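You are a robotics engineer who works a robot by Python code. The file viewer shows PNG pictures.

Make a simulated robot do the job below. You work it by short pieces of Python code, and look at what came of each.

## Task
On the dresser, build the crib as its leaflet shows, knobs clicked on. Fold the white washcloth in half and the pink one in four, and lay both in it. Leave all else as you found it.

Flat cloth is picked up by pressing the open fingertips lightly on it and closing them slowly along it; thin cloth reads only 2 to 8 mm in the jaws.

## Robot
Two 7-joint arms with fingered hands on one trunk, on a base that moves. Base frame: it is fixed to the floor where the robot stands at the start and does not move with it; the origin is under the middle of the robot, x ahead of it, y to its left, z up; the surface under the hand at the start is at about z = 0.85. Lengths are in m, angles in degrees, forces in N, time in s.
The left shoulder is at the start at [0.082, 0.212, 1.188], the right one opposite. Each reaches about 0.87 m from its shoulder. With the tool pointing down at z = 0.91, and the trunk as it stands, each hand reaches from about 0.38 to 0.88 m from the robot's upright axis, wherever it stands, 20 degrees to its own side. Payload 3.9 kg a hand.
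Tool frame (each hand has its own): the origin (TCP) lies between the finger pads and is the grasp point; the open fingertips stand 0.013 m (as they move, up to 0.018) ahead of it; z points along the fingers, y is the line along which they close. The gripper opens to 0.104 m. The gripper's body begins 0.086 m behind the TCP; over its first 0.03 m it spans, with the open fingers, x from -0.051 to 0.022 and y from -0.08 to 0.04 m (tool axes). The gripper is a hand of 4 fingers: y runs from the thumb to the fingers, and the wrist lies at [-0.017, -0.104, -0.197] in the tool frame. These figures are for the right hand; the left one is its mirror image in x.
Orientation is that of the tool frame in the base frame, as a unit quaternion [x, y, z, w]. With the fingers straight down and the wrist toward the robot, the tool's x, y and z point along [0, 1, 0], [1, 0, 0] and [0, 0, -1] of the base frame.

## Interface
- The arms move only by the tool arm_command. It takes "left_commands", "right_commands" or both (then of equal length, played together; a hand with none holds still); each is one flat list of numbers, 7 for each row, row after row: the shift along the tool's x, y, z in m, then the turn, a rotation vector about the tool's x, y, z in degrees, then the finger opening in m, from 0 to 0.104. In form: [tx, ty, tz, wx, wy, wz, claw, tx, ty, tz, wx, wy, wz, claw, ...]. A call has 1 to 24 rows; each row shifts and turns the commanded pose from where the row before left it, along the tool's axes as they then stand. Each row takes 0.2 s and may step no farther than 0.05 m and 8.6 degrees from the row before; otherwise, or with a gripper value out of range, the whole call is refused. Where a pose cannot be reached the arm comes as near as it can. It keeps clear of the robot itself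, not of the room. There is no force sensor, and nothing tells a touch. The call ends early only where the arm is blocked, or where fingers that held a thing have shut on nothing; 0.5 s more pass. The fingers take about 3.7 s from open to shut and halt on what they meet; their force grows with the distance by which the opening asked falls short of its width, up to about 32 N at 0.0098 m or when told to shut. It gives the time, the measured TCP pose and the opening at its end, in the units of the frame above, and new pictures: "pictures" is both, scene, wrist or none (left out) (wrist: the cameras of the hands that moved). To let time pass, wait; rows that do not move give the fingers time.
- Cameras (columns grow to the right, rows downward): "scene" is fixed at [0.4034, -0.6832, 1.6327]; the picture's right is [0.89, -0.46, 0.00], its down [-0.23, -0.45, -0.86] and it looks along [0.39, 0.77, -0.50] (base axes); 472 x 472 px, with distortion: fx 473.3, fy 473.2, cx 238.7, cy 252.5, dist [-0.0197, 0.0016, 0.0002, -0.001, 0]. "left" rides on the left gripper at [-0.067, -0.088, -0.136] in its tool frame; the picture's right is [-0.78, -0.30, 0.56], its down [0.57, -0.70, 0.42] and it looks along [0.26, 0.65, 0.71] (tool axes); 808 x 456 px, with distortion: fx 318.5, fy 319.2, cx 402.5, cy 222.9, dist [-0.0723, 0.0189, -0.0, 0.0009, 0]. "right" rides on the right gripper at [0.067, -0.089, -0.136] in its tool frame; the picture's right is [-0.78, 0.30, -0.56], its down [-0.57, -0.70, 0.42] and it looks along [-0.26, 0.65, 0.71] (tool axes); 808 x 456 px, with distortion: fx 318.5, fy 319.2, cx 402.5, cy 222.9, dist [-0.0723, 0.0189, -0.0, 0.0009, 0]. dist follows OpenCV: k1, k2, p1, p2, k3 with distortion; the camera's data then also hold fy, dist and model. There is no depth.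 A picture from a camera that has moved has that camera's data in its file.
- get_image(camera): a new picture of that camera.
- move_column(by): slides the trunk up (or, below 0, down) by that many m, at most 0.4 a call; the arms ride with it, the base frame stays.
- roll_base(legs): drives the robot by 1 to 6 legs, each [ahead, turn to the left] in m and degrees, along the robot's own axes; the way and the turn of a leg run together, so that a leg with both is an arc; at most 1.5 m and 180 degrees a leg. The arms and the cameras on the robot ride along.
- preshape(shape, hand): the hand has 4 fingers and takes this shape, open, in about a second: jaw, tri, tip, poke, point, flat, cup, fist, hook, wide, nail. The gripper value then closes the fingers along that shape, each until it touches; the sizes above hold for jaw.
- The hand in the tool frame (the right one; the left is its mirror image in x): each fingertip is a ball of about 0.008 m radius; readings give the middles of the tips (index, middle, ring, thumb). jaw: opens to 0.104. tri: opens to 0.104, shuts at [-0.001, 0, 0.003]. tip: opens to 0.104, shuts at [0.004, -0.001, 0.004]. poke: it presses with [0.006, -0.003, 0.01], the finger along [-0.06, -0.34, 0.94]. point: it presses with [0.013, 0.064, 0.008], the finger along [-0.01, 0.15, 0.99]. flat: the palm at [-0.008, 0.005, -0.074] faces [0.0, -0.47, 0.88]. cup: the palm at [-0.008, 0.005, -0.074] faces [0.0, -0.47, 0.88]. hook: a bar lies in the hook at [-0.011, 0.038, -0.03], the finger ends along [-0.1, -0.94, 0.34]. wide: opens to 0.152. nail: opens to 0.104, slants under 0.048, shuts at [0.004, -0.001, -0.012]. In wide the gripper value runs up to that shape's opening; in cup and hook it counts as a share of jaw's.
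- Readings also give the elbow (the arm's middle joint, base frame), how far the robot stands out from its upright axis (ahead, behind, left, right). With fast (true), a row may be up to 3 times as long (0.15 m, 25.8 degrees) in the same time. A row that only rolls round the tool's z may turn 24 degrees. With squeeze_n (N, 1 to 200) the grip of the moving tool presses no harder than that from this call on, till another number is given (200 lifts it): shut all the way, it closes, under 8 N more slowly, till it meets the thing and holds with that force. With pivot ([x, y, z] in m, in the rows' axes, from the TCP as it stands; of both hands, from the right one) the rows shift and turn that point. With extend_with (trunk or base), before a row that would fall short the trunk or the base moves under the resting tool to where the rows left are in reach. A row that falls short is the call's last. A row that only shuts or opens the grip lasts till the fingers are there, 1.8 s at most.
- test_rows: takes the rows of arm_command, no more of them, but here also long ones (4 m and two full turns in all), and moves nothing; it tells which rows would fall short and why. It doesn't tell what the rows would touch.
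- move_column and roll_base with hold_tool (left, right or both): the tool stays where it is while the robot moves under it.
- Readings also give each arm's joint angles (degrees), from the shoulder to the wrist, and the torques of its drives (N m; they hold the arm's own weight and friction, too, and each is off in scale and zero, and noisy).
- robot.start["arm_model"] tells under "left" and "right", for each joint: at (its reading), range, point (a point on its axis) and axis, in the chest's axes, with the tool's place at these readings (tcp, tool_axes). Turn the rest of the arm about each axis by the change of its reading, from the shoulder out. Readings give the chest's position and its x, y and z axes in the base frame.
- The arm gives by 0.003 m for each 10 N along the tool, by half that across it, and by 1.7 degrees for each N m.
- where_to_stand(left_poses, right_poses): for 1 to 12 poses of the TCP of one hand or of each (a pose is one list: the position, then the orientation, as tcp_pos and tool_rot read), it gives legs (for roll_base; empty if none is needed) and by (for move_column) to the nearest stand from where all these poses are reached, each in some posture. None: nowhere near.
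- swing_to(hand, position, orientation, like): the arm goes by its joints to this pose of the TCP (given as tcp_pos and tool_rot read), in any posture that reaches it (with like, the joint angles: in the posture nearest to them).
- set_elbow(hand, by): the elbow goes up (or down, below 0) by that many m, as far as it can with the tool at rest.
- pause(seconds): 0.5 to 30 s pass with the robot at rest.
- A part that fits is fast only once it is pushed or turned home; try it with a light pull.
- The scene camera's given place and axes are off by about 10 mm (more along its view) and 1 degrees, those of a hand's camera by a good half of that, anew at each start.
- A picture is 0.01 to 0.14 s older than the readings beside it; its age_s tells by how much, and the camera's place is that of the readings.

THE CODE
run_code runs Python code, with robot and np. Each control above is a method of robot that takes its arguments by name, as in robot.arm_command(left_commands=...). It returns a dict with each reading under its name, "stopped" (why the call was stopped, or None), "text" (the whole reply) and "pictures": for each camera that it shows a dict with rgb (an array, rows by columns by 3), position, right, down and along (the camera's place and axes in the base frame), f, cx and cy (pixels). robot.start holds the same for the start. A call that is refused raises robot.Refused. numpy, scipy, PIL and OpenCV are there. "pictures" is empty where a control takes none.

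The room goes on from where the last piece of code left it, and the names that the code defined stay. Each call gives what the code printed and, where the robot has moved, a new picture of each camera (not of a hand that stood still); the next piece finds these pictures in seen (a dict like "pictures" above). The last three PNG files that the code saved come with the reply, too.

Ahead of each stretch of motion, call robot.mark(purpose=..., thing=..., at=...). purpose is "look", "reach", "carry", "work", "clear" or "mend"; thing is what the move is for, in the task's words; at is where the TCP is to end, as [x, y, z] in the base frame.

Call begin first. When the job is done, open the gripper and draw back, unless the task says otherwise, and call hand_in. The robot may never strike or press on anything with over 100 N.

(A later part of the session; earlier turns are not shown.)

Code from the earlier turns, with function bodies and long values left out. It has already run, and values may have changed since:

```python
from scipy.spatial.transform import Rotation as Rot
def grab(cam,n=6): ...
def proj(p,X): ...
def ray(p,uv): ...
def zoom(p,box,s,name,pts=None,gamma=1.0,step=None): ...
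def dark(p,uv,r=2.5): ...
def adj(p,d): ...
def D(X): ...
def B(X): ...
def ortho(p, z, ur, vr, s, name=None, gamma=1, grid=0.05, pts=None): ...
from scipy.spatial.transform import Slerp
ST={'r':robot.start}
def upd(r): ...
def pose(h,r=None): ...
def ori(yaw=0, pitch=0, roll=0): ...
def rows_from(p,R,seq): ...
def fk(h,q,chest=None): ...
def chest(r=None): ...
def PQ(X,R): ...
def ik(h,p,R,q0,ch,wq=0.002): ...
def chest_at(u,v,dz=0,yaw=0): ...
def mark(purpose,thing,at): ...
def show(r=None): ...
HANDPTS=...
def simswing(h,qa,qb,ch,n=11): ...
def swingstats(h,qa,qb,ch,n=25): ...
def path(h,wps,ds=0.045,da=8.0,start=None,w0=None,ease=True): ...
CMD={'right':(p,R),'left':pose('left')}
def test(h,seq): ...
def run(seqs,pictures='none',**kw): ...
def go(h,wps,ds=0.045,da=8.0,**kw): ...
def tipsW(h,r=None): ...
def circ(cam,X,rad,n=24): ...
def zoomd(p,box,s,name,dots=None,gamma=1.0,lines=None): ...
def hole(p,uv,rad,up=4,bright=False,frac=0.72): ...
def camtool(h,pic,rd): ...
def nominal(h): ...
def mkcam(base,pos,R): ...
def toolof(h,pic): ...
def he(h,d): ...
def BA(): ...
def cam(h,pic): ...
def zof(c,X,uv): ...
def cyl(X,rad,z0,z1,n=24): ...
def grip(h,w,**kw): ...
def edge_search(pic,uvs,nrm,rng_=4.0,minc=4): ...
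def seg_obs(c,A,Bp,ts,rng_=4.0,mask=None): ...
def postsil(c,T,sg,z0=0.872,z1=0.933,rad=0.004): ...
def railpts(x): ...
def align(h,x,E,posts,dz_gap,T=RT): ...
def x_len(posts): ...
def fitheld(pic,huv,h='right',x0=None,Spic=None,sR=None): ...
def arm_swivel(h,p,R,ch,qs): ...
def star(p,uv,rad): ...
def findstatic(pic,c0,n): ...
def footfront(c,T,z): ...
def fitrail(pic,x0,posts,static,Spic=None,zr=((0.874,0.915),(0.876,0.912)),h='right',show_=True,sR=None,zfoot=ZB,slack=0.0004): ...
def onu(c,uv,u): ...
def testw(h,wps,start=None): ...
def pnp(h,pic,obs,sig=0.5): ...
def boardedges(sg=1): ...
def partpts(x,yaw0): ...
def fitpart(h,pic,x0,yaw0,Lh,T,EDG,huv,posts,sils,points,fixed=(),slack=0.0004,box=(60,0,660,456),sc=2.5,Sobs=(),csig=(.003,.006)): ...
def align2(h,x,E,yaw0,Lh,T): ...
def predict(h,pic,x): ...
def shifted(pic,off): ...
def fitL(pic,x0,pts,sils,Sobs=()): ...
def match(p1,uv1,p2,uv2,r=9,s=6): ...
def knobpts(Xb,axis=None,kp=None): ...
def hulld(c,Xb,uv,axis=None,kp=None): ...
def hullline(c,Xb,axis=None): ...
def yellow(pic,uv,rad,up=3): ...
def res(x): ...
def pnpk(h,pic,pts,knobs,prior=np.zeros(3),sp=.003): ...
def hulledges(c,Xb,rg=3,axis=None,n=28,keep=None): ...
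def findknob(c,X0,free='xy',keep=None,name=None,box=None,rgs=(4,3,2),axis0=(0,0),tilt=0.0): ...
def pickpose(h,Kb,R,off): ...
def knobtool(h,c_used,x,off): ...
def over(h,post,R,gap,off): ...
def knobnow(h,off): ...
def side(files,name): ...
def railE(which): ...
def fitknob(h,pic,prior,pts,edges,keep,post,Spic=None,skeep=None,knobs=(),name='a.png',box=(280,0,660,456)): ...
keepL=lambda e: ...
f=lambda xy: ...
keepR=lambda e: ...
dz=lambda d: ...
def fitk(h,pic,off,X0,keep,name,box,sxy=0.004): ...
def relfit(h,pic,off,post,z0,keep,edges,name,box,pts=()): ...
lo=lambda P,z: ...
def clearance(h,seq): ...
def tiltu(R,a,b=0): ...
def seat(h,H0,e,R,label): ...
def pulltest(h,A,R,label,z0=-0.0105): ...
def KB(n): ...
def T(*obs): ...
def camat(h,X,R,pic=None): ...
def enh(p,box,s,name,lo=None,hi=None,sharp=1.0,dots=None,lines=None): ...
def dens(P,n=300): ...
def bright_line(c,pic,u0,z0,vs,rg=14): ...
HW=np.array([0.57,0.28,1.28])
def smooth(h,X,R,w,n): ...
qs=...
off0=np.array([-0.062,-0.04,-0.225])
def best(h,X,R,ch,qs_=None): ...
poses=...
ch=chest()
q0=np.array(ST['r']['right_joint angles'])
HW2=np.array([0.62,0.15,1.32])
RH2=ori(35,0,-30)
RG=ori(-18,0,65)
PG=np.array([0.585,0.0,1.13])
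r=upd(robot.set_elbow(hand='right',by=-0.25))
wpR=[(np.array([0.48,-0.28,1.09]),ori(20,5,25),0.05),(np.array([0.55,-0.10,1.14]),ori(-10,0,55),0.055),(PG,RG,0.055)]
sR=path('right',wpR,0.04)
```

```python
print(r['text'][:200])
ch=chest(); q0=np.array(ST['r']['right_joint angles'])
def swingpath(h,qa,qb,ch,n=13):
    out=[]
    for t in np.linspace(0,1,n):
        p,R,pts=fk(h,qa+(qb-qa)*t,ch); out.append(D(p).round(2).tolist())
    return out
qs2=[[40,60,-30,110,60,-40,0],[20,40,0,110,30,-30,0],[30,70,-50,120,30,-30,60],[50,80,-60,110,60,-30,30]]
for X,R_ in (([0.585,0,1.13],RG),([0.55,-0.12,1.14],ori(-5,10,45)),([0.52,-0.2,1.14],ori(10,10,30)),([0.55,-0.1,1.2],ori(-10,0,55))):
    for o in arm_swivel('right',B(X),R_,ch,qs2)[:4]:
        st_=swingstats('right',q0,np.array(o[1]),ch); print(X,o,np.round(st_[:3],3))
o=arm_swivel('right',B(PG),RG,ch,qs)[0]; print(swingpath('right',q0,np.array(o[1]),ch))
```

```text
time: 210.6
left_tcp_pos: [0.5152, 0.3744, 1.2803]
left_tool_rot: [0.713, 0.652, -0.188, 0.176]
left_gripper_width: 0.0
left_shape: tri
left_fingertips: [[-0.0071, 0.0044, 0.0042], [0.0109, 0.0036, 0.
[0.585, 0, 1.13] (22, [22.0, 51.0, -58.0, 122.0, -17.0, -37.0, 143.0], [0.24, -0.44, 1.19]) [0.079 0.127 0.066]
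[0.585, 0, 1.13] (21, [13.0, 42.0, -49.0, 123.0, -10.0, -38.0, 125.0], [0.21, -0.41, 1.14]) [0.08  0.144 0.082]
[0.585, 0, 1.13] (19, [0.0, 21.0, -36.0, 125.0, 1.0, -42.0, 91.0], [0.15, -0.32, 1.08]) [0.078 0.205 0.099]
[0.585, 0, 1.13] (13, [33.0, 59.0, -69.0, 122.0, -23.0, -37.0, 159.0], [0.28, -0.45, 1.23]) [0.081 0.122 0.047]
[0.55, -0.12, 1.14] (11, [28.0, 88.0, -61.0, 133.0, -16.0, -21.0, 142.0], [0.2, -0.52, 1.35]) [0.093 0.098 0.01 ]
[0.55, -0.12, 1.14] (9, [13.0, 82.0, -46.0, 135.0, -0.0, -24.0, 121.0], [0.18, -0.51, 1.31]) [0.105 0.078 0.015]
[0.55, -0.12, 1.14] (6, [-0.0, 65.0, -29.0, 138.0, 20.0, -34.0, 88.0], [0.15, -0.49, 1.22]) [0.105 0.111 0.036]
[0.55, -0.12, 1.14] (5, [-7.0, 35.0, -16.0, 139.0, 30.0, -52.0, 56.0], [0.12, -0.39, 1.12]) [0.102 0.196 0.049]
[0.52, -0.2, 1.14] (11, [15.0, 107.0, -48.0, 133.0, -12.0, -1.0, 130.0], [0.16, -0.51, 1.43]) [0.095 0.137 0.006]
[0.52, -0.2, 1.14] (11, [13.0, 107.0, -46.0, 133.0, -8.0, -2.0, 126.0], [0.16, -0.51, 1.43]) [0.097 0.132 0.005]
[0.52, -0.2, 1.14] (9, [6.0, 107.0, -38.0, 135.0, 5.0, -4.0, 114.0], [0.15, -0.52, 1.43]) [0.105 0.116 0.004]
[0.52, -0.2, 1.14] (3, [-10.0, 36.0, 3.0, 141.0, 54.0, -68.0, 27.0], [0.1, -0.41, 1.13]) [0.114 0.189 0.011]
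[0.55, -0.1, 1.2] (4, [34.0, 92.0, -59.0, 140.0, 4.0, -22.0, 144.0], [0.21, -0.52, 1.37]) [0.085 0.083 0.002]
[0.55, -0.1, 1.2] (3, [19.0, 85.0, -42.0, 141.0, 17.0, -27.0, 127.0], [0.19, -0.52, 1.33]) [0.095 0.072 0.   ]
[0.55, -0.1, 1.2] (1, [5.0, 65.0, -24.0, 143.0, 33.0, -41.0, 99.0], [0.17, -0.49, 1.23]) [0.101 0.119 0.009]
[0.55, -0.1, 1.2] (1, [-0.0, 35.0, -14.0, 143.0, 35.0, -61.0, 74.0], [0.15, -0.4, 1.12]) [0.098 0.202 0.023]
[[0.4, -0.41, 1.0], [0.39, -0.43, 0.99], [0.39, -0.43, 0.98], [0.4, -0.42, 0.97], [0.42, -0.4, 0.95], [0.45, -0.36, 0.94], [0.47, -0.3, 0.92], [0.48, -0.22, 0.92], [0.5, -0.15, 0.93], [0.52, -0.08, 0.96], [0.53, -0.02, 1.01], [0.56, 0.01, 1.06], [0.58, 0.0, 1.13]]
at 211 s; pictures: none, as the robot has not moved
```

```python
print(HANDPTS.round(3))
def boxd(X,lo,hi): return np.linalg.norm(np.maximum(np.maximum(np.array(lo)-X,X-np.array(hi)),0),axis=-1)
def cribclear(h,p,R):
    m=[1,1,1] if h=='right' else [-1,1,1]
    hp=D(R.apply(np.r_[HANDPTS,[[0.067,-0.089,-0.136],[-0.017,-0.104,-0.197]]]*m)+p); rad=np.r_[np.zeros(len(HANDPTS)),0.025,0.055]
    return min((boxd(hp,[0.483,-0.236,0.85],[0.686,0.096,0.965])-rad).min(),(boxd(hp,[0.44,-0.33,0],[0.97,0.86,0.857])-rad).min())
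for X,R_ in (([0.565,-0.07,1.17],ori(-12,0,58)),([0.56,-0.1,1.18],ori(-10,0,55)),([0.575,-0.05,1.17],ori(-15,0,60))):
    for o in arm_swivel('right',B(X),R_,ch,qs2)[:4]:
        qb=np.array(o[1]); st_=swingstats('right',q0,qb,ch)
        cc=min(cribclear('right',*fk('right',q0+(qb-q0)*t,ch)[:2]) for t in np.linspace(0,1,30))
        print(X,o,np.round(st_[:3],3),round(cc,3))
```

```text
[[ 0.012  0.067  0.005]
 [-0.043  0.067  0.005]
 [ 0.    -0.068  0.005]
 [ 0.025  0.075 -0.05 ]
 [-0.051  0.075 -0.05 ]
 [ 0.067 -0.089 -0.136]]
[0.565, -0.07, 1.17] (10, [31.0, 79.0, -61.0, 134.0, -3.0, -27.0, 146.0], [0.23, -0.5, 1.31]) [0.084 0.088 0.008] 0.042
[0.565, -0.07, 1.17] (9, [19.0, 71.0, -47.0, 135.0, 8.0, -31.0, 128.0], [0.21, -0.5, 1.27]) [0.084 0.092 0.018] 0.007
[0.565, -0.07, 1.17] (7, [9.0, 59.0, -35.0, 137.0, 18.0, -39.0, 107.0], [0.19, -0.47, 1.2]) [0.087 0.123 0.033] 0.0
[0.565, -0.07, 1.17] (7, [-0.0, 32.0, -23.0, 137.0, 25.0, -54.0, 78.0], [0.15, -0.38, 1.11]) [0.085 0.198 0.05 ] 0.0
[0.56, -0.1, 1.18] (8, [32.0, 88.0, -59.0, 136.0, 3.0, -22.0, 142.0], [0.21, -0.51, 1.35]) [0.078 0.085 0.003] 0.082
[0.56, -0.1, 1.18] (6, [19.0, 81.0, -44.0, 138.0, 16.0, -27.0, 124.0], [0.2, -0.51, 1.31]) [0.089 0.075 0.001] 0.04
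[0.56, -0.1, 1.18] (5, [6.0, 65.0, -27.0, 139.0, 30.0, -38.0, 99.0], [0.18, -0.49, 1.23]) [0.086 0.112 0.015] 0.0
[0.56, -0.1, 1.18] (5, [-1.0, 35.0, -16.0, 139.0, 35.0, -58.0, 72.0], [0.15, -0.39, 1.12]) [0.088 0.192 0.033] 0.008
[0.575, -0.05, 1.17] (12, [33.0, 73.0, -63.0, 132.0, -7.0, -33.0, 149.0], [0.25, -0.49, 1.29]) [0.076 0.095 0.014] 0.024
[0.575, -0.05, 1.17] (11, [22.0, 65.0, -50.0, 133.0, 2.0, -36.0, 132.0], [0.23, -0.48, 1.24]) [0.076 0.103 0.026] 0.0
[0.575, -0.05, 1.17] (10, [12.0, 54.0, -40.0, 134.0, 10.0, -41.0, 114.0], [0.2, -0.45, 1.19]) [0.08  0.13  0.044] 0.0
[0.575, -0.05, 1.17] (9, [2.0, 29.0, -27.0, 135.0, 17.0, -53.0, 84.0], [0.16, -0.36, 1.1]) [0.076 0.203 0.059] 0.0
at 211 s; pictures: none, as the robot has not moved
```

```python
sR=path('right',[(np.array([0.44,-0.36,1.08]),ori(35,10,10),0.055),(np.array([0.5,-0.27,1.14]),ori(18,5,28),0.055)],0.02)
sL=smooth('left',HW2,RH2,0.,14)
print(len(sR),test('right',sR),test('left',sL))
mark('reach','free corner of the white washcloth',PG)
r=run({'left':sL,'right':sR}); print(r['left_fingertips'])
ch=chest(); q0=np.array(ST['r']['right_joint angles'])
for o in arm_swivel('right',B(PG),RG,ch,qs)[:4]:
    qb=np.array(o[1]); st_=swingstats('right',q0,qb,ch)
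    cc=min(cribclear('right',*fk('right',q0+(qb-q0)*t,ch)[:2]) for t in np.linspace(0,1,30)); print(o,np.round(st_[:3],3),round(cc,3)); print(swingpath('right',q0,qb,ch,8))
```

```text
12 every row is in reach every row is in reach
left at [0.6199 0.1494 1.3203] err mm [-0.1 -0.6  0.3] deg [-0.27 -0.25 -0.21] w 0.0 q [49.5, 72.1, -30.9, 134.6, 53.1, -88.5, 110.1] elb [0.3  0.46 1.34] t 217.7
right at [ 0.499  -0.2696  1.1401] err mm [-1.   0.4  0.1] deg [-0.1   0.01 -0.05] w 0.054 q [72.2, 116.9, -90.4, 137.2, 125.4, -19.7, -1.5] elb [ 0.13 -0.5   1.47] t 217.7
[[-0.0075, 0.0032, 0.0039], [0.0109, 0.0036, 0.0047], [0.0304, -0.0032, -0.0643], [0.0031, -0.0109, 0.0035]]
(21, [13.0, 42.0, -49.0, 123.0, -10.0, -38.0, 125.0], [0.21, -0.41, 1.14]) [0.08  0.086 0.077] 0.052
[[0.5, -0.27, 1.14], [0.5, -0.24, 1.1], [0.51, -0.19, 1.07], [0.52, -0.14, 1.05], [0.53, -0.08, 1.05], [0.54, -0.03, 1.06], [0.56, -0.0, 1.09], [0.58, 0.0, 1.13]]
(19, [0.0, 21.0, -36.0, 125.0, 1.0, -42.0, 91.0], [0.15, -0.32, 1.08]) [0.078 0.12  0.086] 0.054
[[0.5, -0.27, 1.14], [0.49, -0.21, 1.09], [0.49, -0.15, 1.06], [0.48, -0.07, 1.05], [0.49, -0.01, 1.06], [0.5, 0.04, 1.09], [0.54, 0.04, 1.12], [0.58, 0.0, 1.13]]
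(19, [-3.0, 14.0, -33.0, 125.0, 3.0, -44.0, 82.0], [0.14, -0.29, 1.08]) [0.077 0.132 0.084] 0.055
[[0.5, -0.27, 1.14], [0.49, -0.21, 1.09], [0.48, -0.13, 1.06], [0.47, -0.05, 1.05], [0.47, 0.02, 1.06], [0.5, 0.06, 1.1], [0.54, 0.05, 1.13], [0.58, -0.0, 1.13]]
at 218 s; pictures: scene, right, left
```

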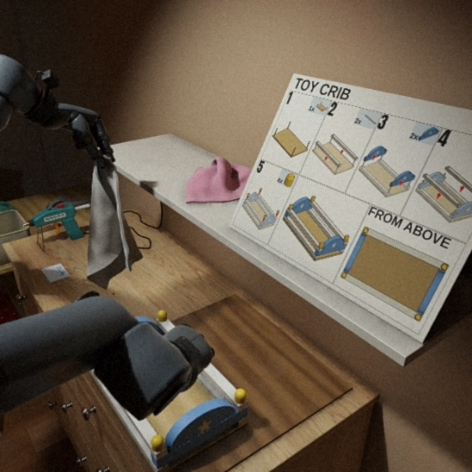

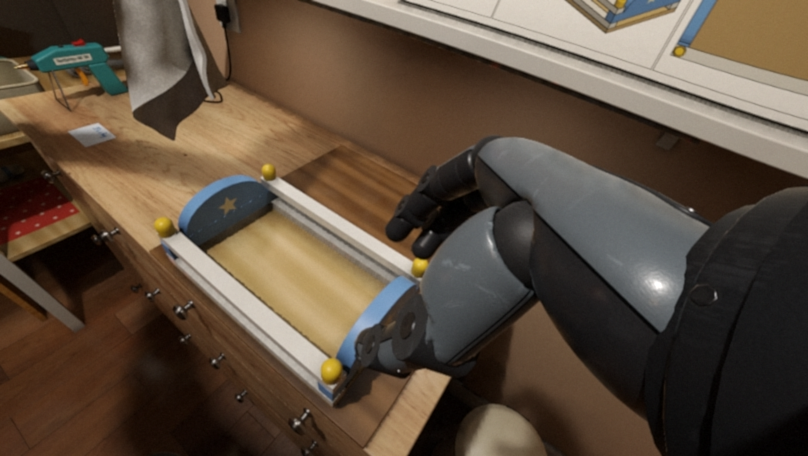

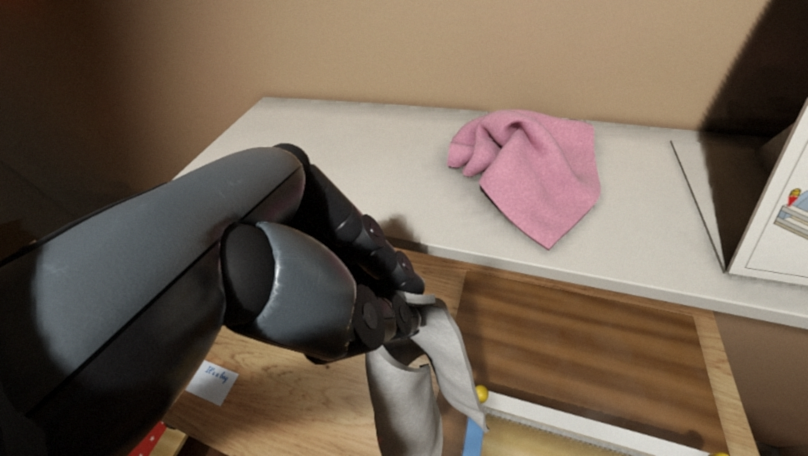

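```python
La=grab('left',1); Sa=grab('scene',1); Ra=grab('right',1)
zoom(La,(340,270,540,456),5,'a.png',gamma=0.8); zoom(Sa,(50,130,180,310),6,'b.png',gamma=.8); zoom(Ra,(80,0,280,160),5.5,'c.png',gamma=.8)
```

```text
at 219 s; pictures: a.png, b.png, c.png
```

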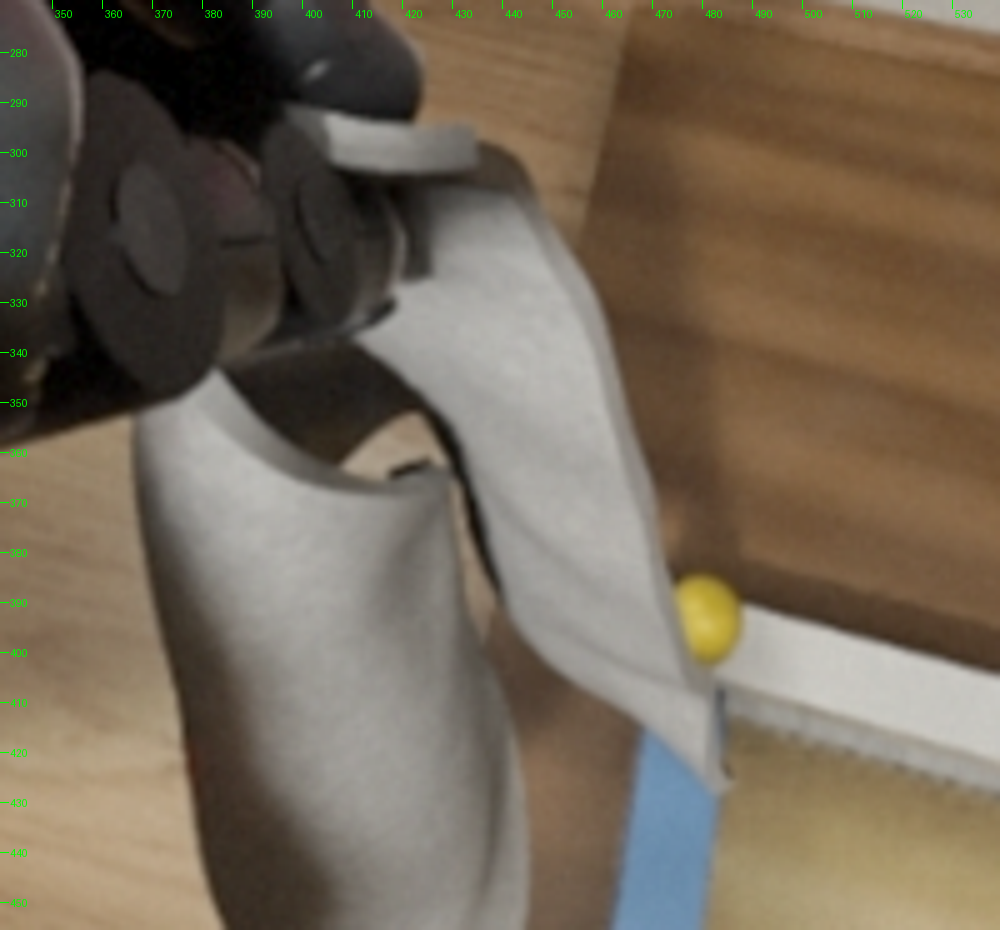

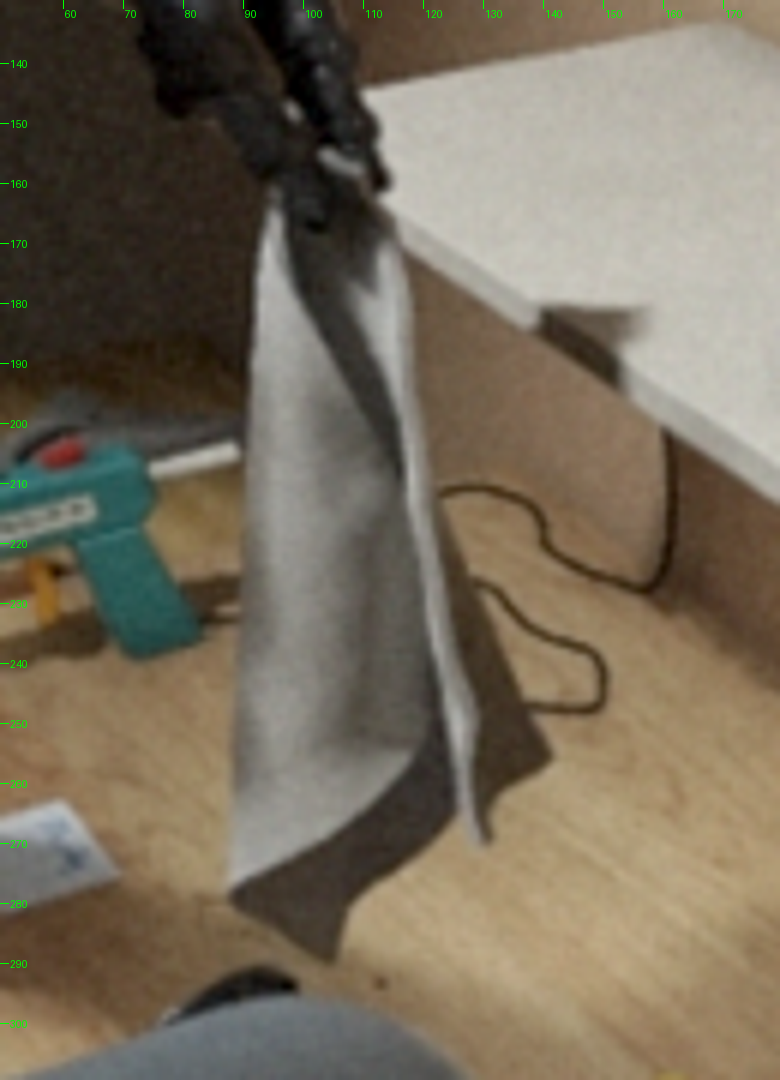

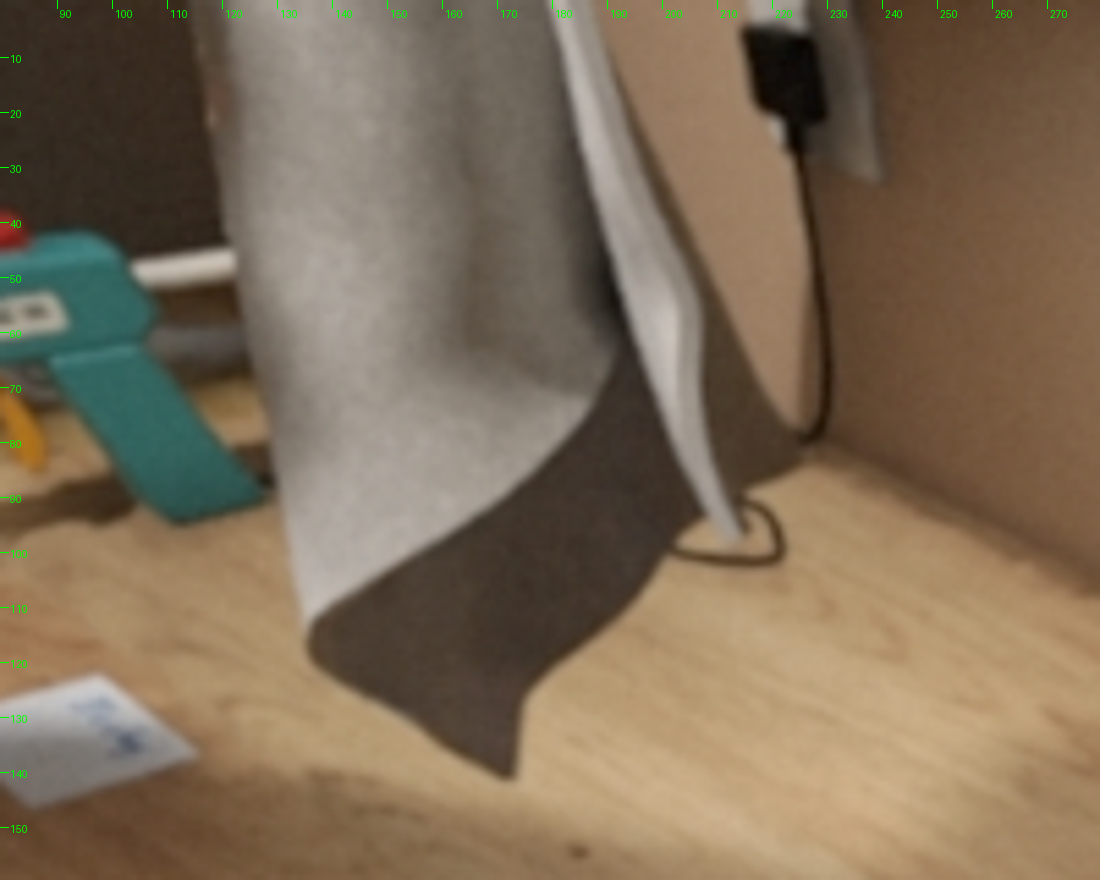

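```python
cl=cam('left',La); cs=cam('scene',Sa); cr=cam('right',Ra)
Cn=T((cs,(130,270)),(cl,(485,428)),(cr,(214,98)))
Cb=T((cs,(141.5,256)),(cl,(422,352)),(cr,(227,82)))
Ch=T((cs,(128,249)),(cl,(476,398)),(cr,(204,54)))
RG=ori(-22,0,65); PG=Cn+dz(0.012)-D(RG.apply([0,0,0.075])); print(PG)
r=upd(robot.swing_to(hand='right',position=B(PG).tolist(),orientation=RG.as_quat().tolist(),like=[18,48,-54,122,-14,-38,135])); CMD['right']=(B(PG),RG); show(); print(r['left_fingertips'])
La=grab('left',1); Sa=grab('scene',1); Ra=grab('right',1)
zoom(La,(340,270,540,456),5,'a.png',gamma=0.8); zoom(Sa,(50,130,200,330),5,'b.png',gamma=.8); zoom(Ra,(230,130,480,400),4,'c.png',gamma=.8)
```

```text
[0.61   0.0805 1.0918] [[0.3, 0.6], [-0.9, 1.2], [0.5, -1.3]]
[0.677  0.1642 1.0658] [[0.5, -0.7], [0.6, -0.1], [-1.0, 1.1]]
[0.6209 0.0967 1.1363] [[1.2, -1.1], [-2.6, 5.5], [2.3, 0.4]]
[0.58455607 0.01752252 1.13549255]
left [0.6202 0.1496 1.32  ] ypr [ 34.79  -0.05 -30.37] w 0.0 q [49.4, 72.1, -30.8, 134.6, 53.1, -88.5, 110.0] elb [0.296 0.456 1.343]
right [0.5845 0.0174 1.1355] ypr [-21.78   0.1   64.8 ] w 0.054 q [22.8, 46.1, -58.8, 122.9, -18.4, -45.0, 142.1] elb [ 0.251 -0.417  1.169]
t 223.0 base [ 0.062 -0.012] -0.22 chest [ 0.057 -0.011  1.361] stopped None
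[[-0.0075, 0.0032, 0.0039], [0.0109, 0.0036, 0.0047], [0.0304, -0.0032, -0.0643], [0.0031, -0.0109, 0.0035]]
at 223 s; pictures: scene, right, a.png, b.png, c.png
```

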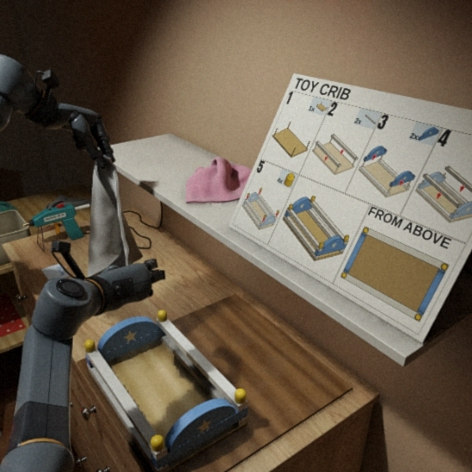

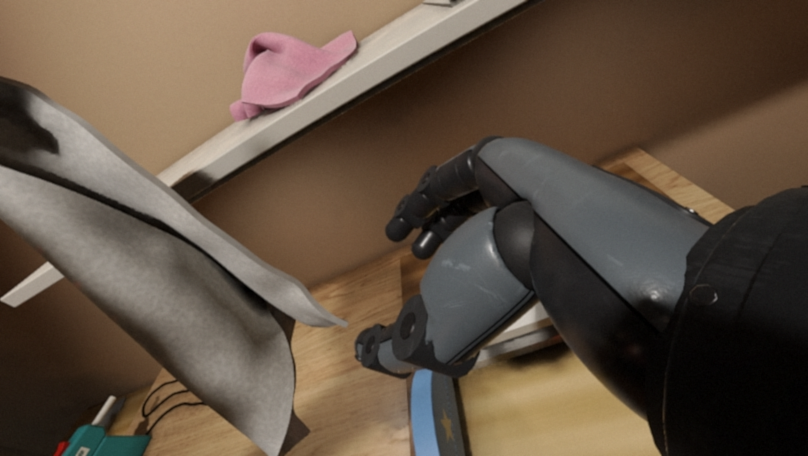

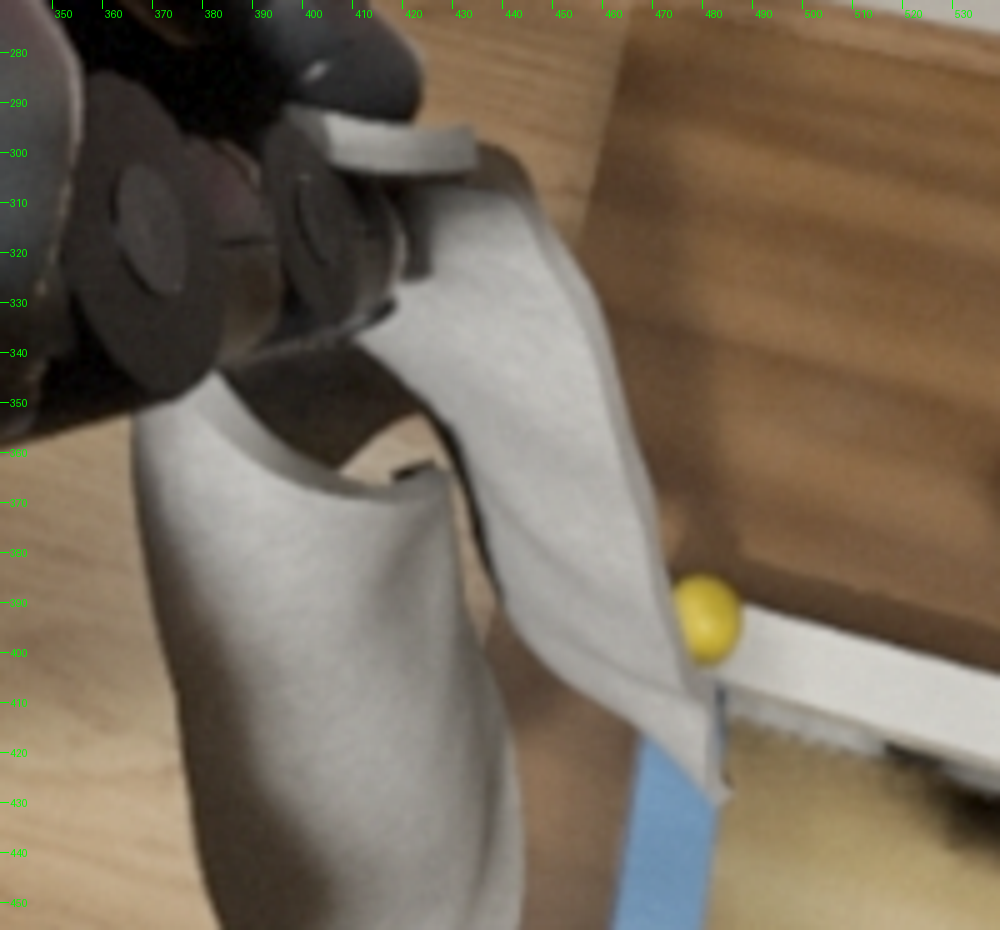

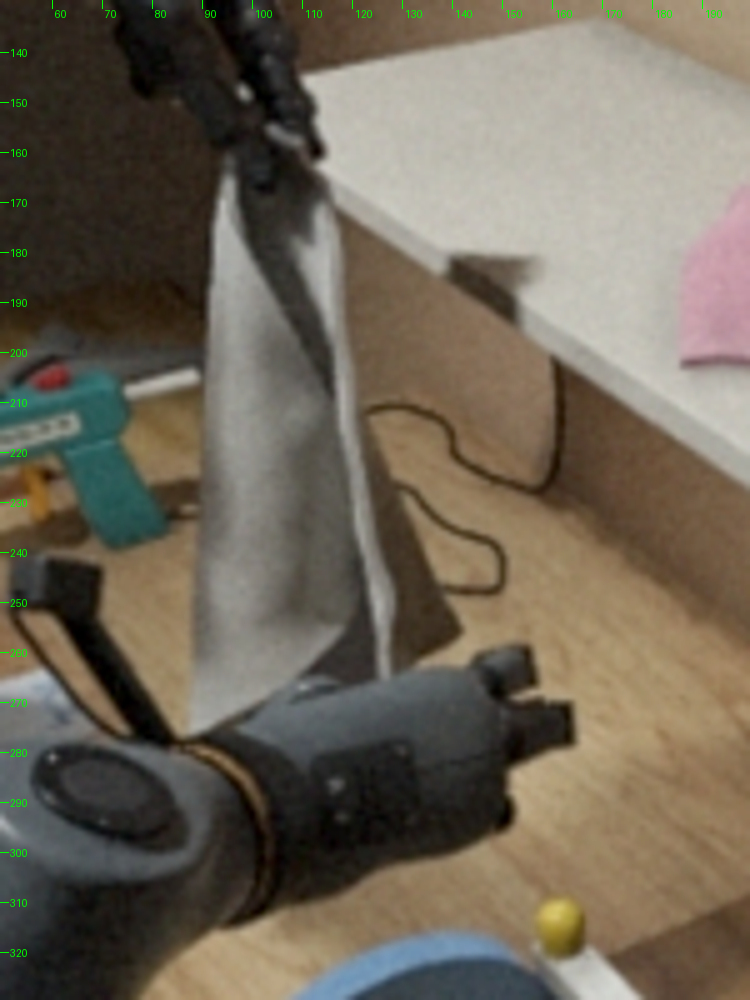

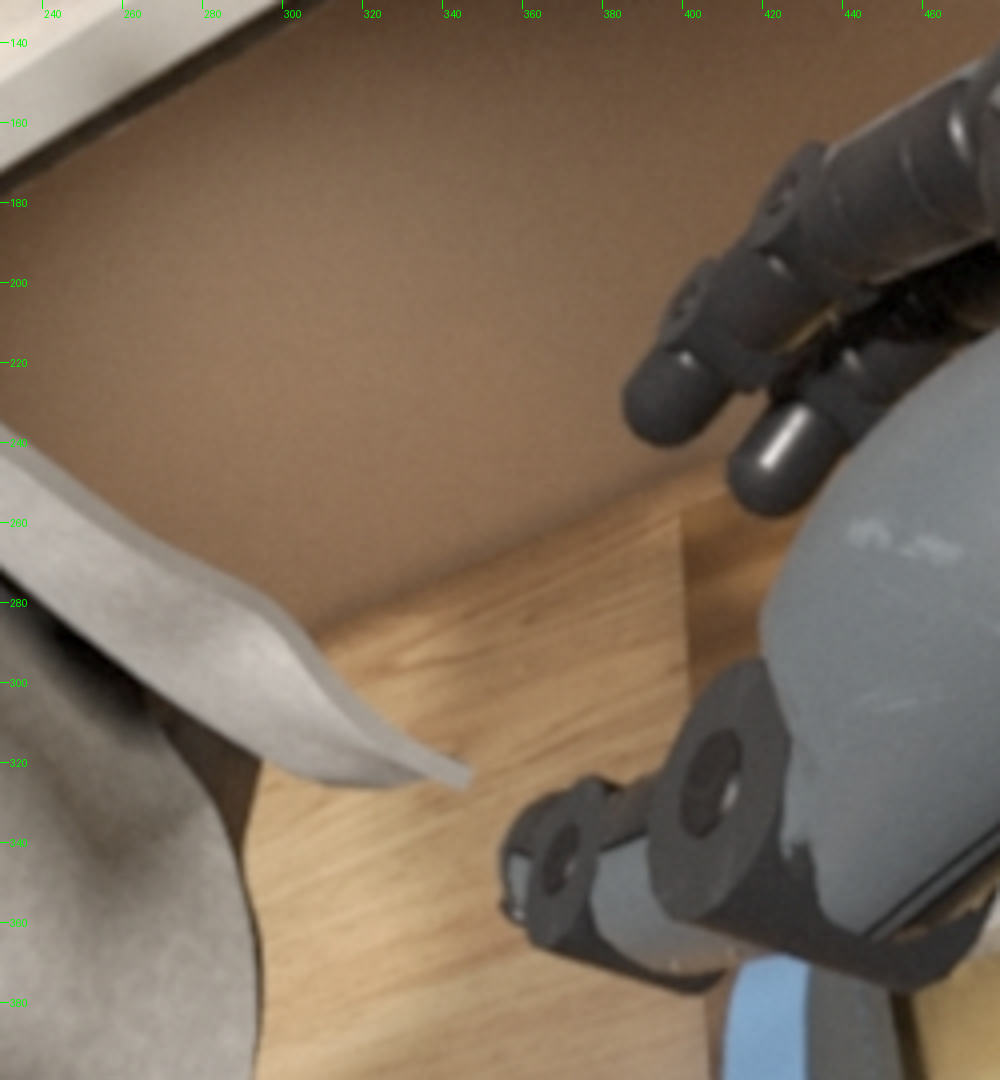

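```python
cl=cam('left',La); cr=cam('right',Ra)
Cn=T((cl,(485,429.5)),(cr,(347,323.5)))
def curve3(ca,pa,cb,pb,rng_=(0.12,0.5)):
    out=[]; Pb=dens(np.array(pb,float))
    for uv in pa:
        Xs=ca['position']+np.outer(np.linspace(*rng_,1200),ray(ca,np.array(uv,float))); e=np.linalg.norm(proj(cb,Xs)[:,None]-Pb[None],axis=2).min(1); i=np.argmin(e); out.append(D(Xs[i])); print(uv,out[-1].round(4),e[i].round(1))
    return np.array(out)
h_=curve3(cr,[(330,314),(315,301),(296,280),(262,261)],cl,[(485,429.5),(482,408),(476,396),(470,370),(460,335)])
l_=curve3(cr,[(330,325.5),(310,324.5),(295,319)],cl,[(485,429.5),(467,415),(450,402),(440,388),(432,365)])
e1=h_[1]-Cn; e1/=np.linalg.norm(e1); e2=l_[1]-Cn; e2/=np.linalg.norm(e2); print(e1.round(2),e2.round(2),e1@e2,np.cross(e1,e2).round(2),D(RG.apply([0,1,0])).round(2))
```

```text
[0.6088 0.0806 1.0944] [[-0.9, 0.7], [0.8, -1.5]]
(330, 314) [0.6052 0.083  1.1123] 2.4
(315, 301) [0.6049 0.083  1.1289] 0.1
(296, 280) [0.6128 0.0876 1.1453] 0.1
(262, 261) [0.6068 0.0893 1.1729] 0.1
(330, 325.5) [0.663  0.1452 1.0397] 0.0
(310, 324.5) [0.637  0.1349 1.0778] 2.7
(295, 319) [0.6313 0.135  1.0959] 4.7
[-0.11  0.07  0.99] [ 0.45  0.86 -0.26] -0.2529547045600509 [-0.87  0.41 -0.13] [ 0.93 -0.37 -0.  ]
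at 223 s; pictures: none, as the robot has not moved
```

```python
e1=np.array([0.08,0.2,0.97]); e2=np.array([0.5,0.83,-0.24])
Pp=Cn+0.021*(e1+e2); GX=Pp-D(RG.apply([-0.001,-0.002,0.004])); print(GX)
mark('reach','free corner of the white washcloth',GX)
r=go('right',[(GX-D(RG.apply([0,0,0.04])),RG,0.04),(GX,RG,0.032)],0.018)
La=grab('left',1); Ra=grab('right',1)
zoom(La,(340,270,560,456),4.5,'a.png',gamma=0.8); zoom(Ra,(280,170,480,380),5,'c.png',gamma=.8)
```

```text
[0.62161    0.09855077 1.11234485]
right at [0.6211 0.0988 1.1125] err mm [-0.5  0.2  0.2] deg [-0.15  0.17  0.22] w 0.0327 q [30.8, 29.7, -63.2, 105.9, -20.6, -46.2, 142.6] elb [ 0.3  -0.34  1.15] t 224.8
at 225 s; pictures: scene, right, a.png, c.png
```

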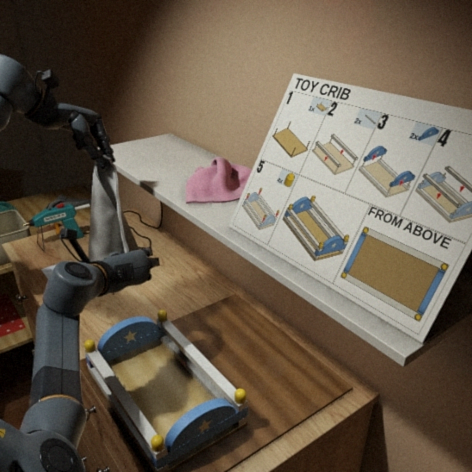

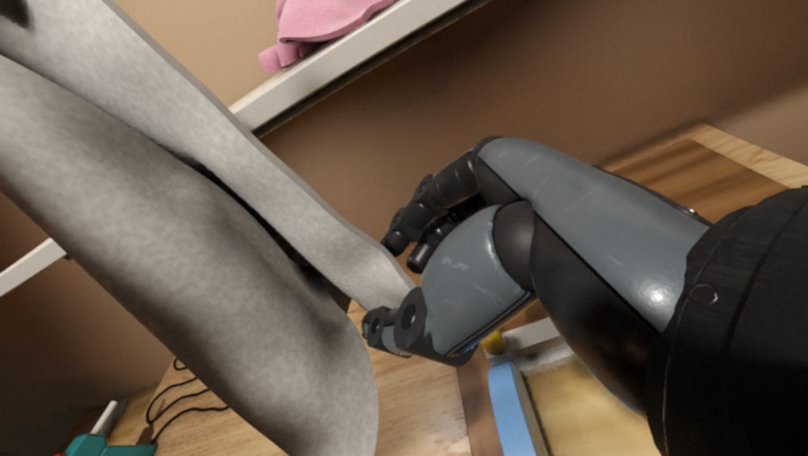

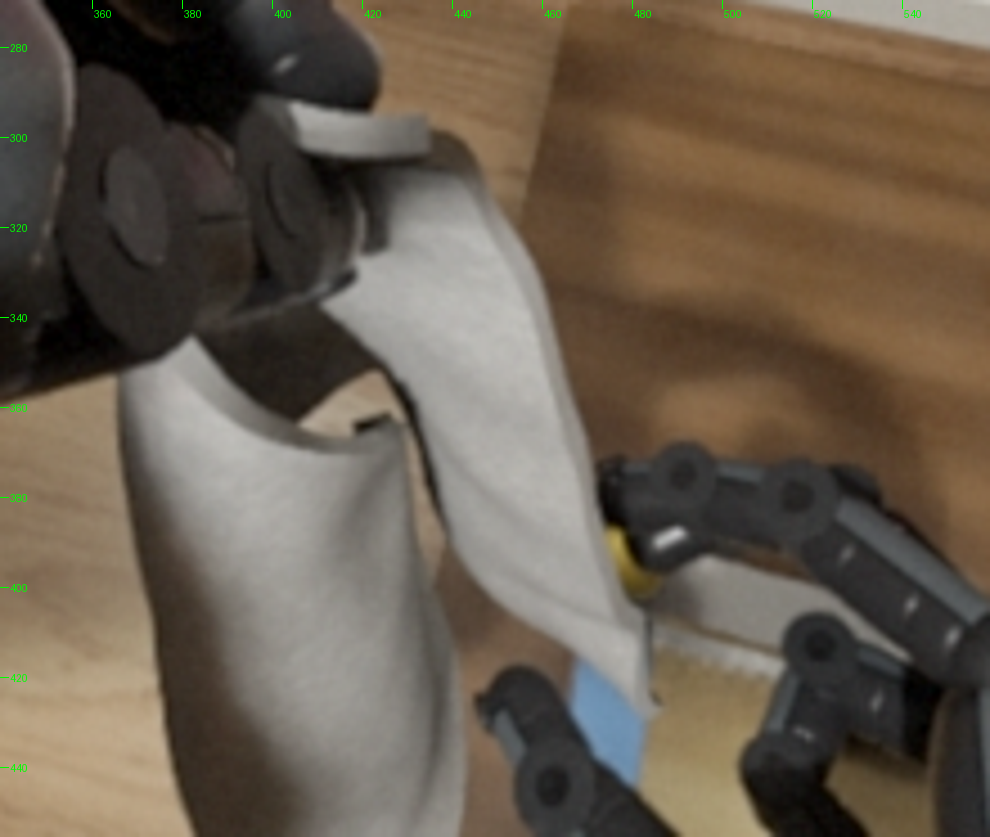

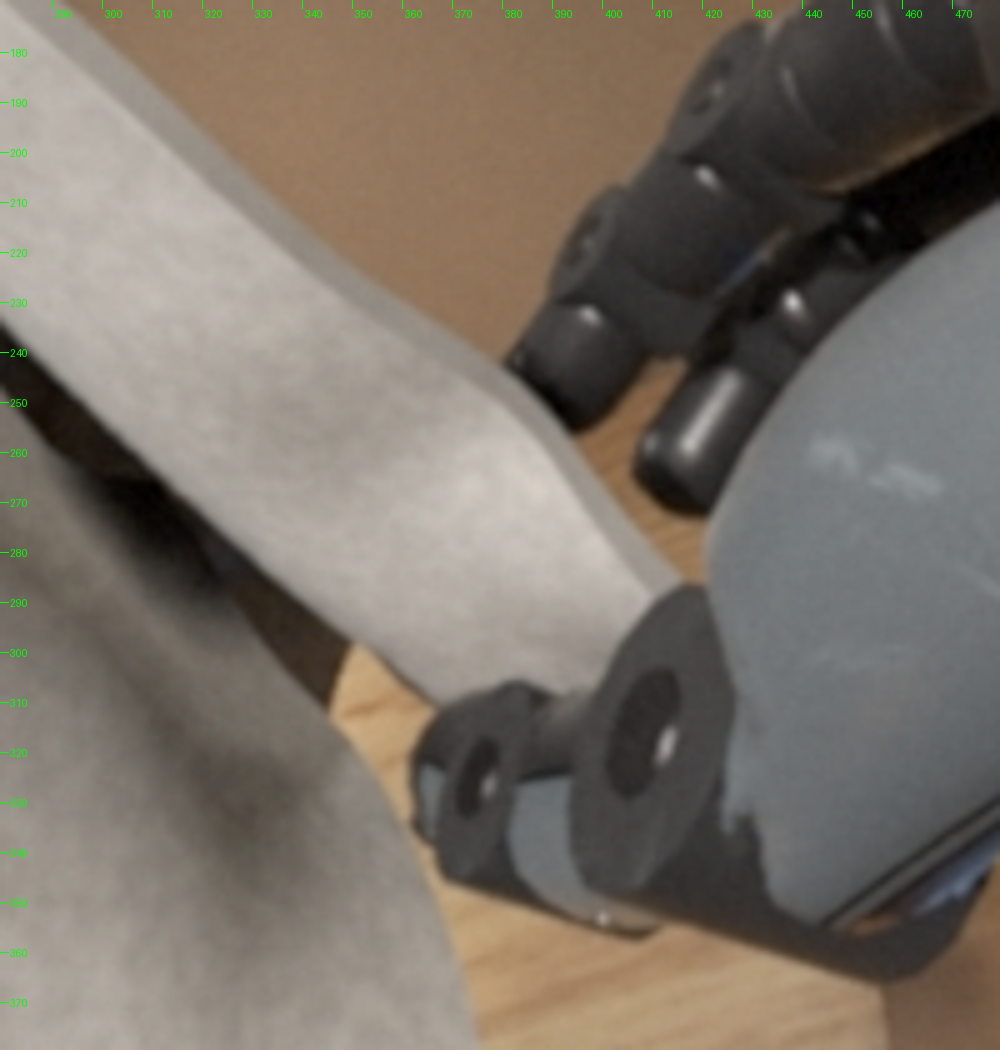

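```python
GX2=GX+D(RG.apply([0.0005,0,0.003]))
r=run({'right':[(B(GX2),RG,0.028),(B(GX2),RG,0.0),(B(GX2),RG,0.0)]},squeeze_n=20); print(r['right_fingertips'])
La=grab('left',1); Ra=grab('right',1)
zoom(La,(340,270,560,456),4.5,'a.png',gamma=0.8); zoom(Ra,(280,170,480,380),5,'c.png',gamma=.8)
```

```text
right at [0.6231 0.1012 1.1114] err mm [ 0.4 -0.1 -0.1] deg [-0.15  0.17  0.22] w 0.0 q [31.0, 29.1, -63.2, 105.2, -20.6, -46.0, 142.6] elb [ 0.3  -0.34  1.14] t 228.7
[[0.0066, 0.0026, 0.0035], [-0.0111, 0.0003, 0.0042], [-0.0298, -0.0072, -0.0608], [-0.0009, -0.0116, 0.0027]]
at 229 s; pictures: scene, right, a.png, c.png
```

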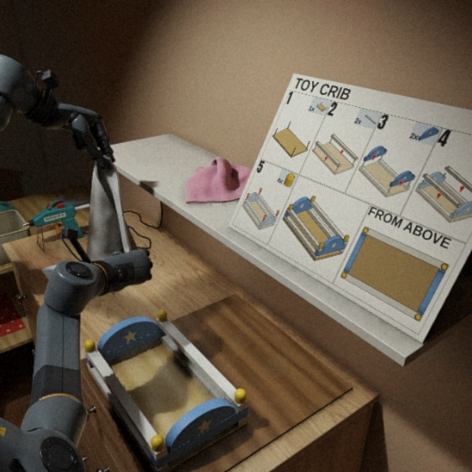

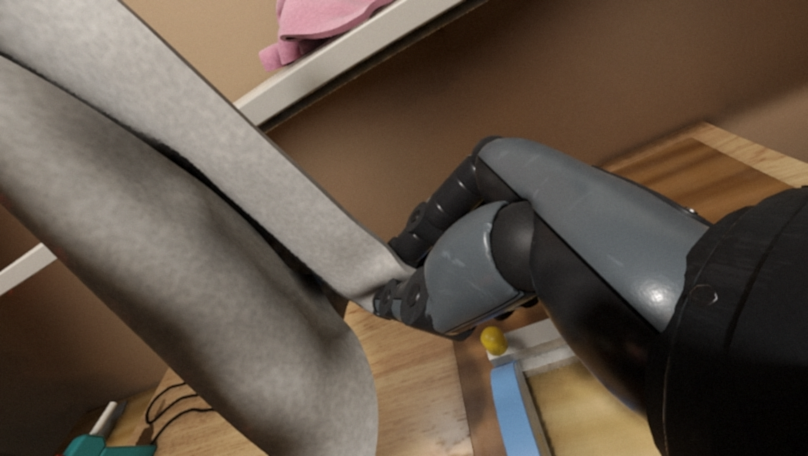

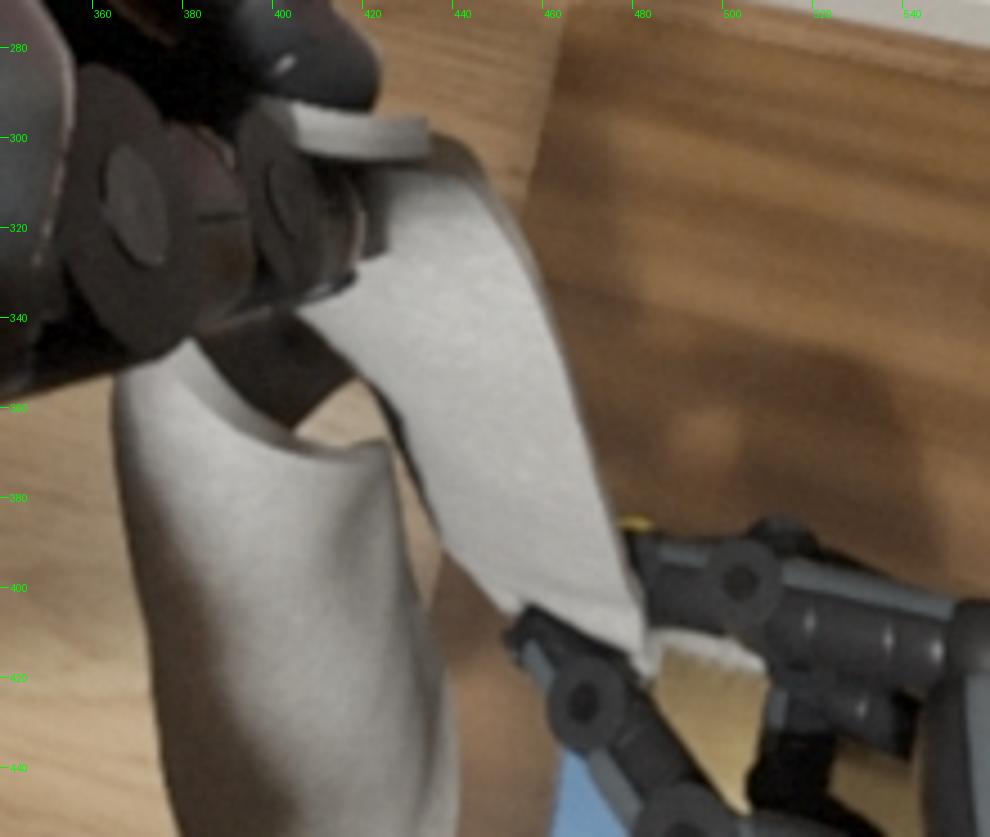

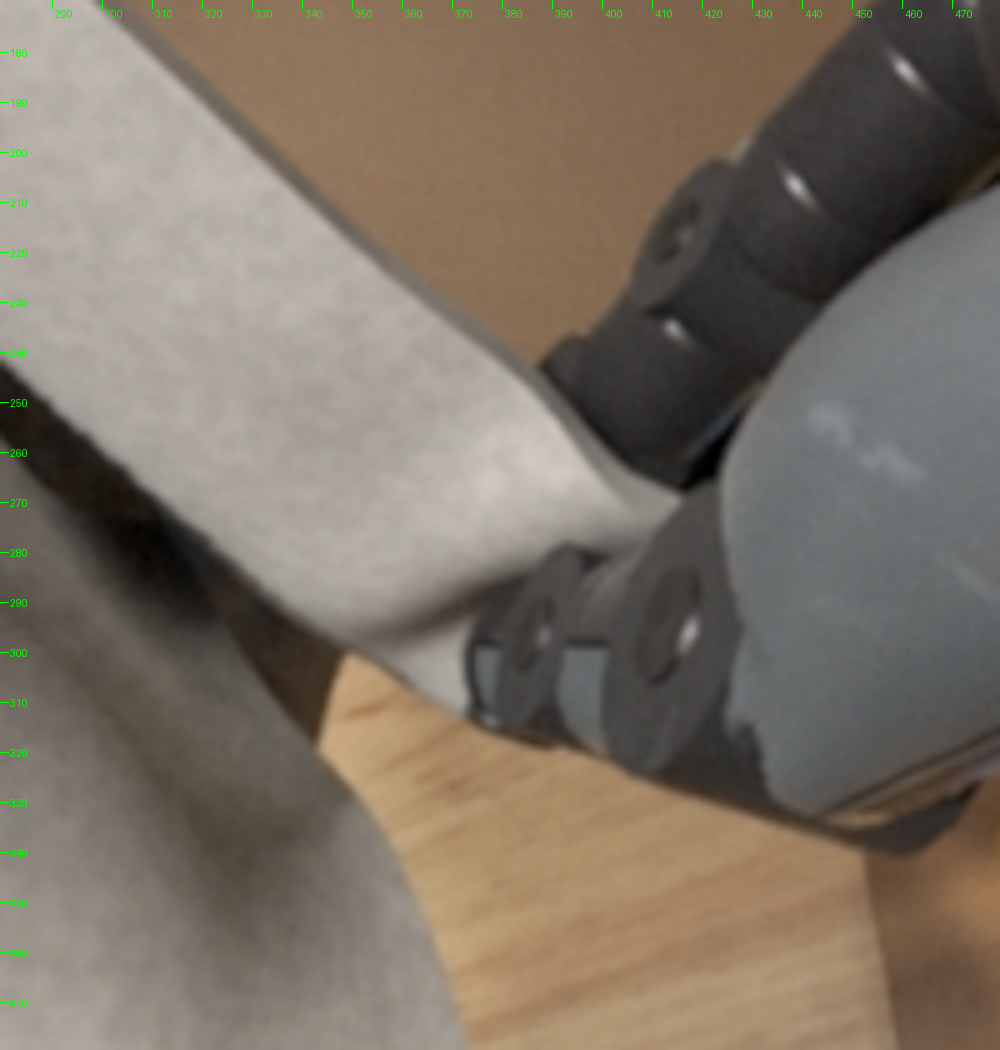

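```python
PIN={'left':np.array([0.001,-0.004,0.004]),'right':np.array([-0.001,-0.005,0.0035])}
def pinch(h,cmd=True):
    p,R=CMD[h] if cmd else pose(h); return D(p+R.apply(PIN[h]))
def bodypts(h,p,R):
    m=[1,1,1] if h=='right' else [-1,1,1]
    P=np.array([[0,0,0,.02],[-0.01,0.03,-0.04,.035],[0,-0.04,-0.04,.025],[-0.015,-0.01,-0.09,.045],[-0.015,-0.06,-0.13,.045],[0.067,-0.089,-0.136,.028],[0.04,-0.09,-0.15,.025],[-0.017,-0.104,-0.197,.06]])
    return R.apply(P[:,:3]*m)+p,P[:,3]
def handgap(sL,sR):
    g=9
    for a,b in zip(sL,sR):
        A,ra=bodypts('left',a[0],a[1]); Bq,rb=bodypts('right',b[0],b[1]); g=min(g,(np.linalg.norm(A[:,None]-Bq[None],axis=2)-ra[:,None]-rb[None]).min())
    return round(float(g),3)
def ease(n):
    t=np.linspace(0,1,n+1)[1:]; return t-np.sin(2*np.pi*t)/(2*np.pi)*0.8
def twomove(M1,d1,L1_,RL1,RR1,n,bump=(0,0,0)):
    a,b=pinch('left'),pinch('right'); M0=(a+b)/2; L0_=np.linalg.norm(a-b); d0=(a-b)/L0_; d1=np.array(d1,float)/np.linalg.norm(d1)
    rv=np.cross(d0,d1); rv=rv/max(np.linalg.norm(rv),1e-9)*np.arccos(np.clip(d0@d1,-1,1))
    sl=Slerp([0,1],Rot.concatenate([CMD['left'][1],RL1])); sr=Slerp([0,1],Rot.concatenate([CMD['right'][1],RR1])); sL=[];sR=[]
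    for k in ease(n):
        k=min(k,1); M=M0+(np.array(M1)-M0)*k+np.array(bump)*np.sin(np.pi*k); d_=Rot.from_rotvec(rv*k).apply(d0); L_=L0_+(L1_-L0_)*min(1,3*k)
        sL.append((B(M+d_*L_/2)-sl(k).apply(PIN['left']),sl(k),0.)); sR.append((B(M-d_*L_/2)-sr(k).apply(PIN['right']),sr(k),0.))
    return sL,sR
print(np.linalg.norm(pinch('left')-pinch('right')))
sL,sR=twomove([0.60,-0.07,1.24],[0,1,0],0.204,ori(-20,0,-15),ori(20,0,0),18)
print(test('left',sL),test('right',sR),handgap(sL,sR),clearance('left',sL),clearance('right',sR))
```

```text
0.21093860014721122
every row is in reach every row is in reach 0.115 0.038 0.029
at 229 s; pictures: scene
```

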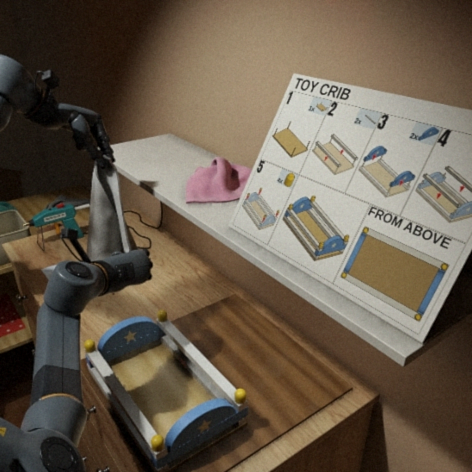

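```python
mark('work','spread the white washcloth',D(sR[-1][0]))
r=run({'left':sL,'right':sR}); print(r['left_fingertips'],r['right_fingertips'])
La=grab('left',1); Sa=grab('scene',1); Ra=grab('right',1)
zoom(La,(300,150,808,456),2.4,'a.png',gamma=0.8); zoom(Sa,(60,100,300,400),3.5,'b.png',gamma=.8); zoom(Ra,(0,150,508,456),2.4,'c.png',gamma=.8)
```

```text
left at [0.6031 0.0284 1.2451] err mm [-0.7 -2.3  1. ] deg [-0.41 -0.21  0.1 ] w 0.0 q [56.2, 58.5, -42.9, 124.6, 64.7, -72.2, 58.2] elb [0.35 0.41 1.32] t 232.8
right at [ 0.6027 -0.1679  1.2436] err mm [-1.7  1.4  0.1] deg [0.24 0.1  0.29] w 0.0 q [79.2, 86.5, -70.6, 131.1, 73.7, -57.9, 50.7] elb [ 0.27 -0.48  1.44] t 232.8
[[-0.0075, 0.0032, 0.0039], [0.0114, 0.0023, 0.0057], [0.0304, -0.0032, -0.0643], [0.0018, -0.0108, 0.0045]] [[0.0066, 0.0026, 0.0035], [-0.0111, 0.0003, 0.0042], [-0.03, -0.0045, -0.0647], [-0.0012, -0.0097, 0.0032]]
at 233 s; pictures: scene, right, left, a.png, b.png, c.png
```

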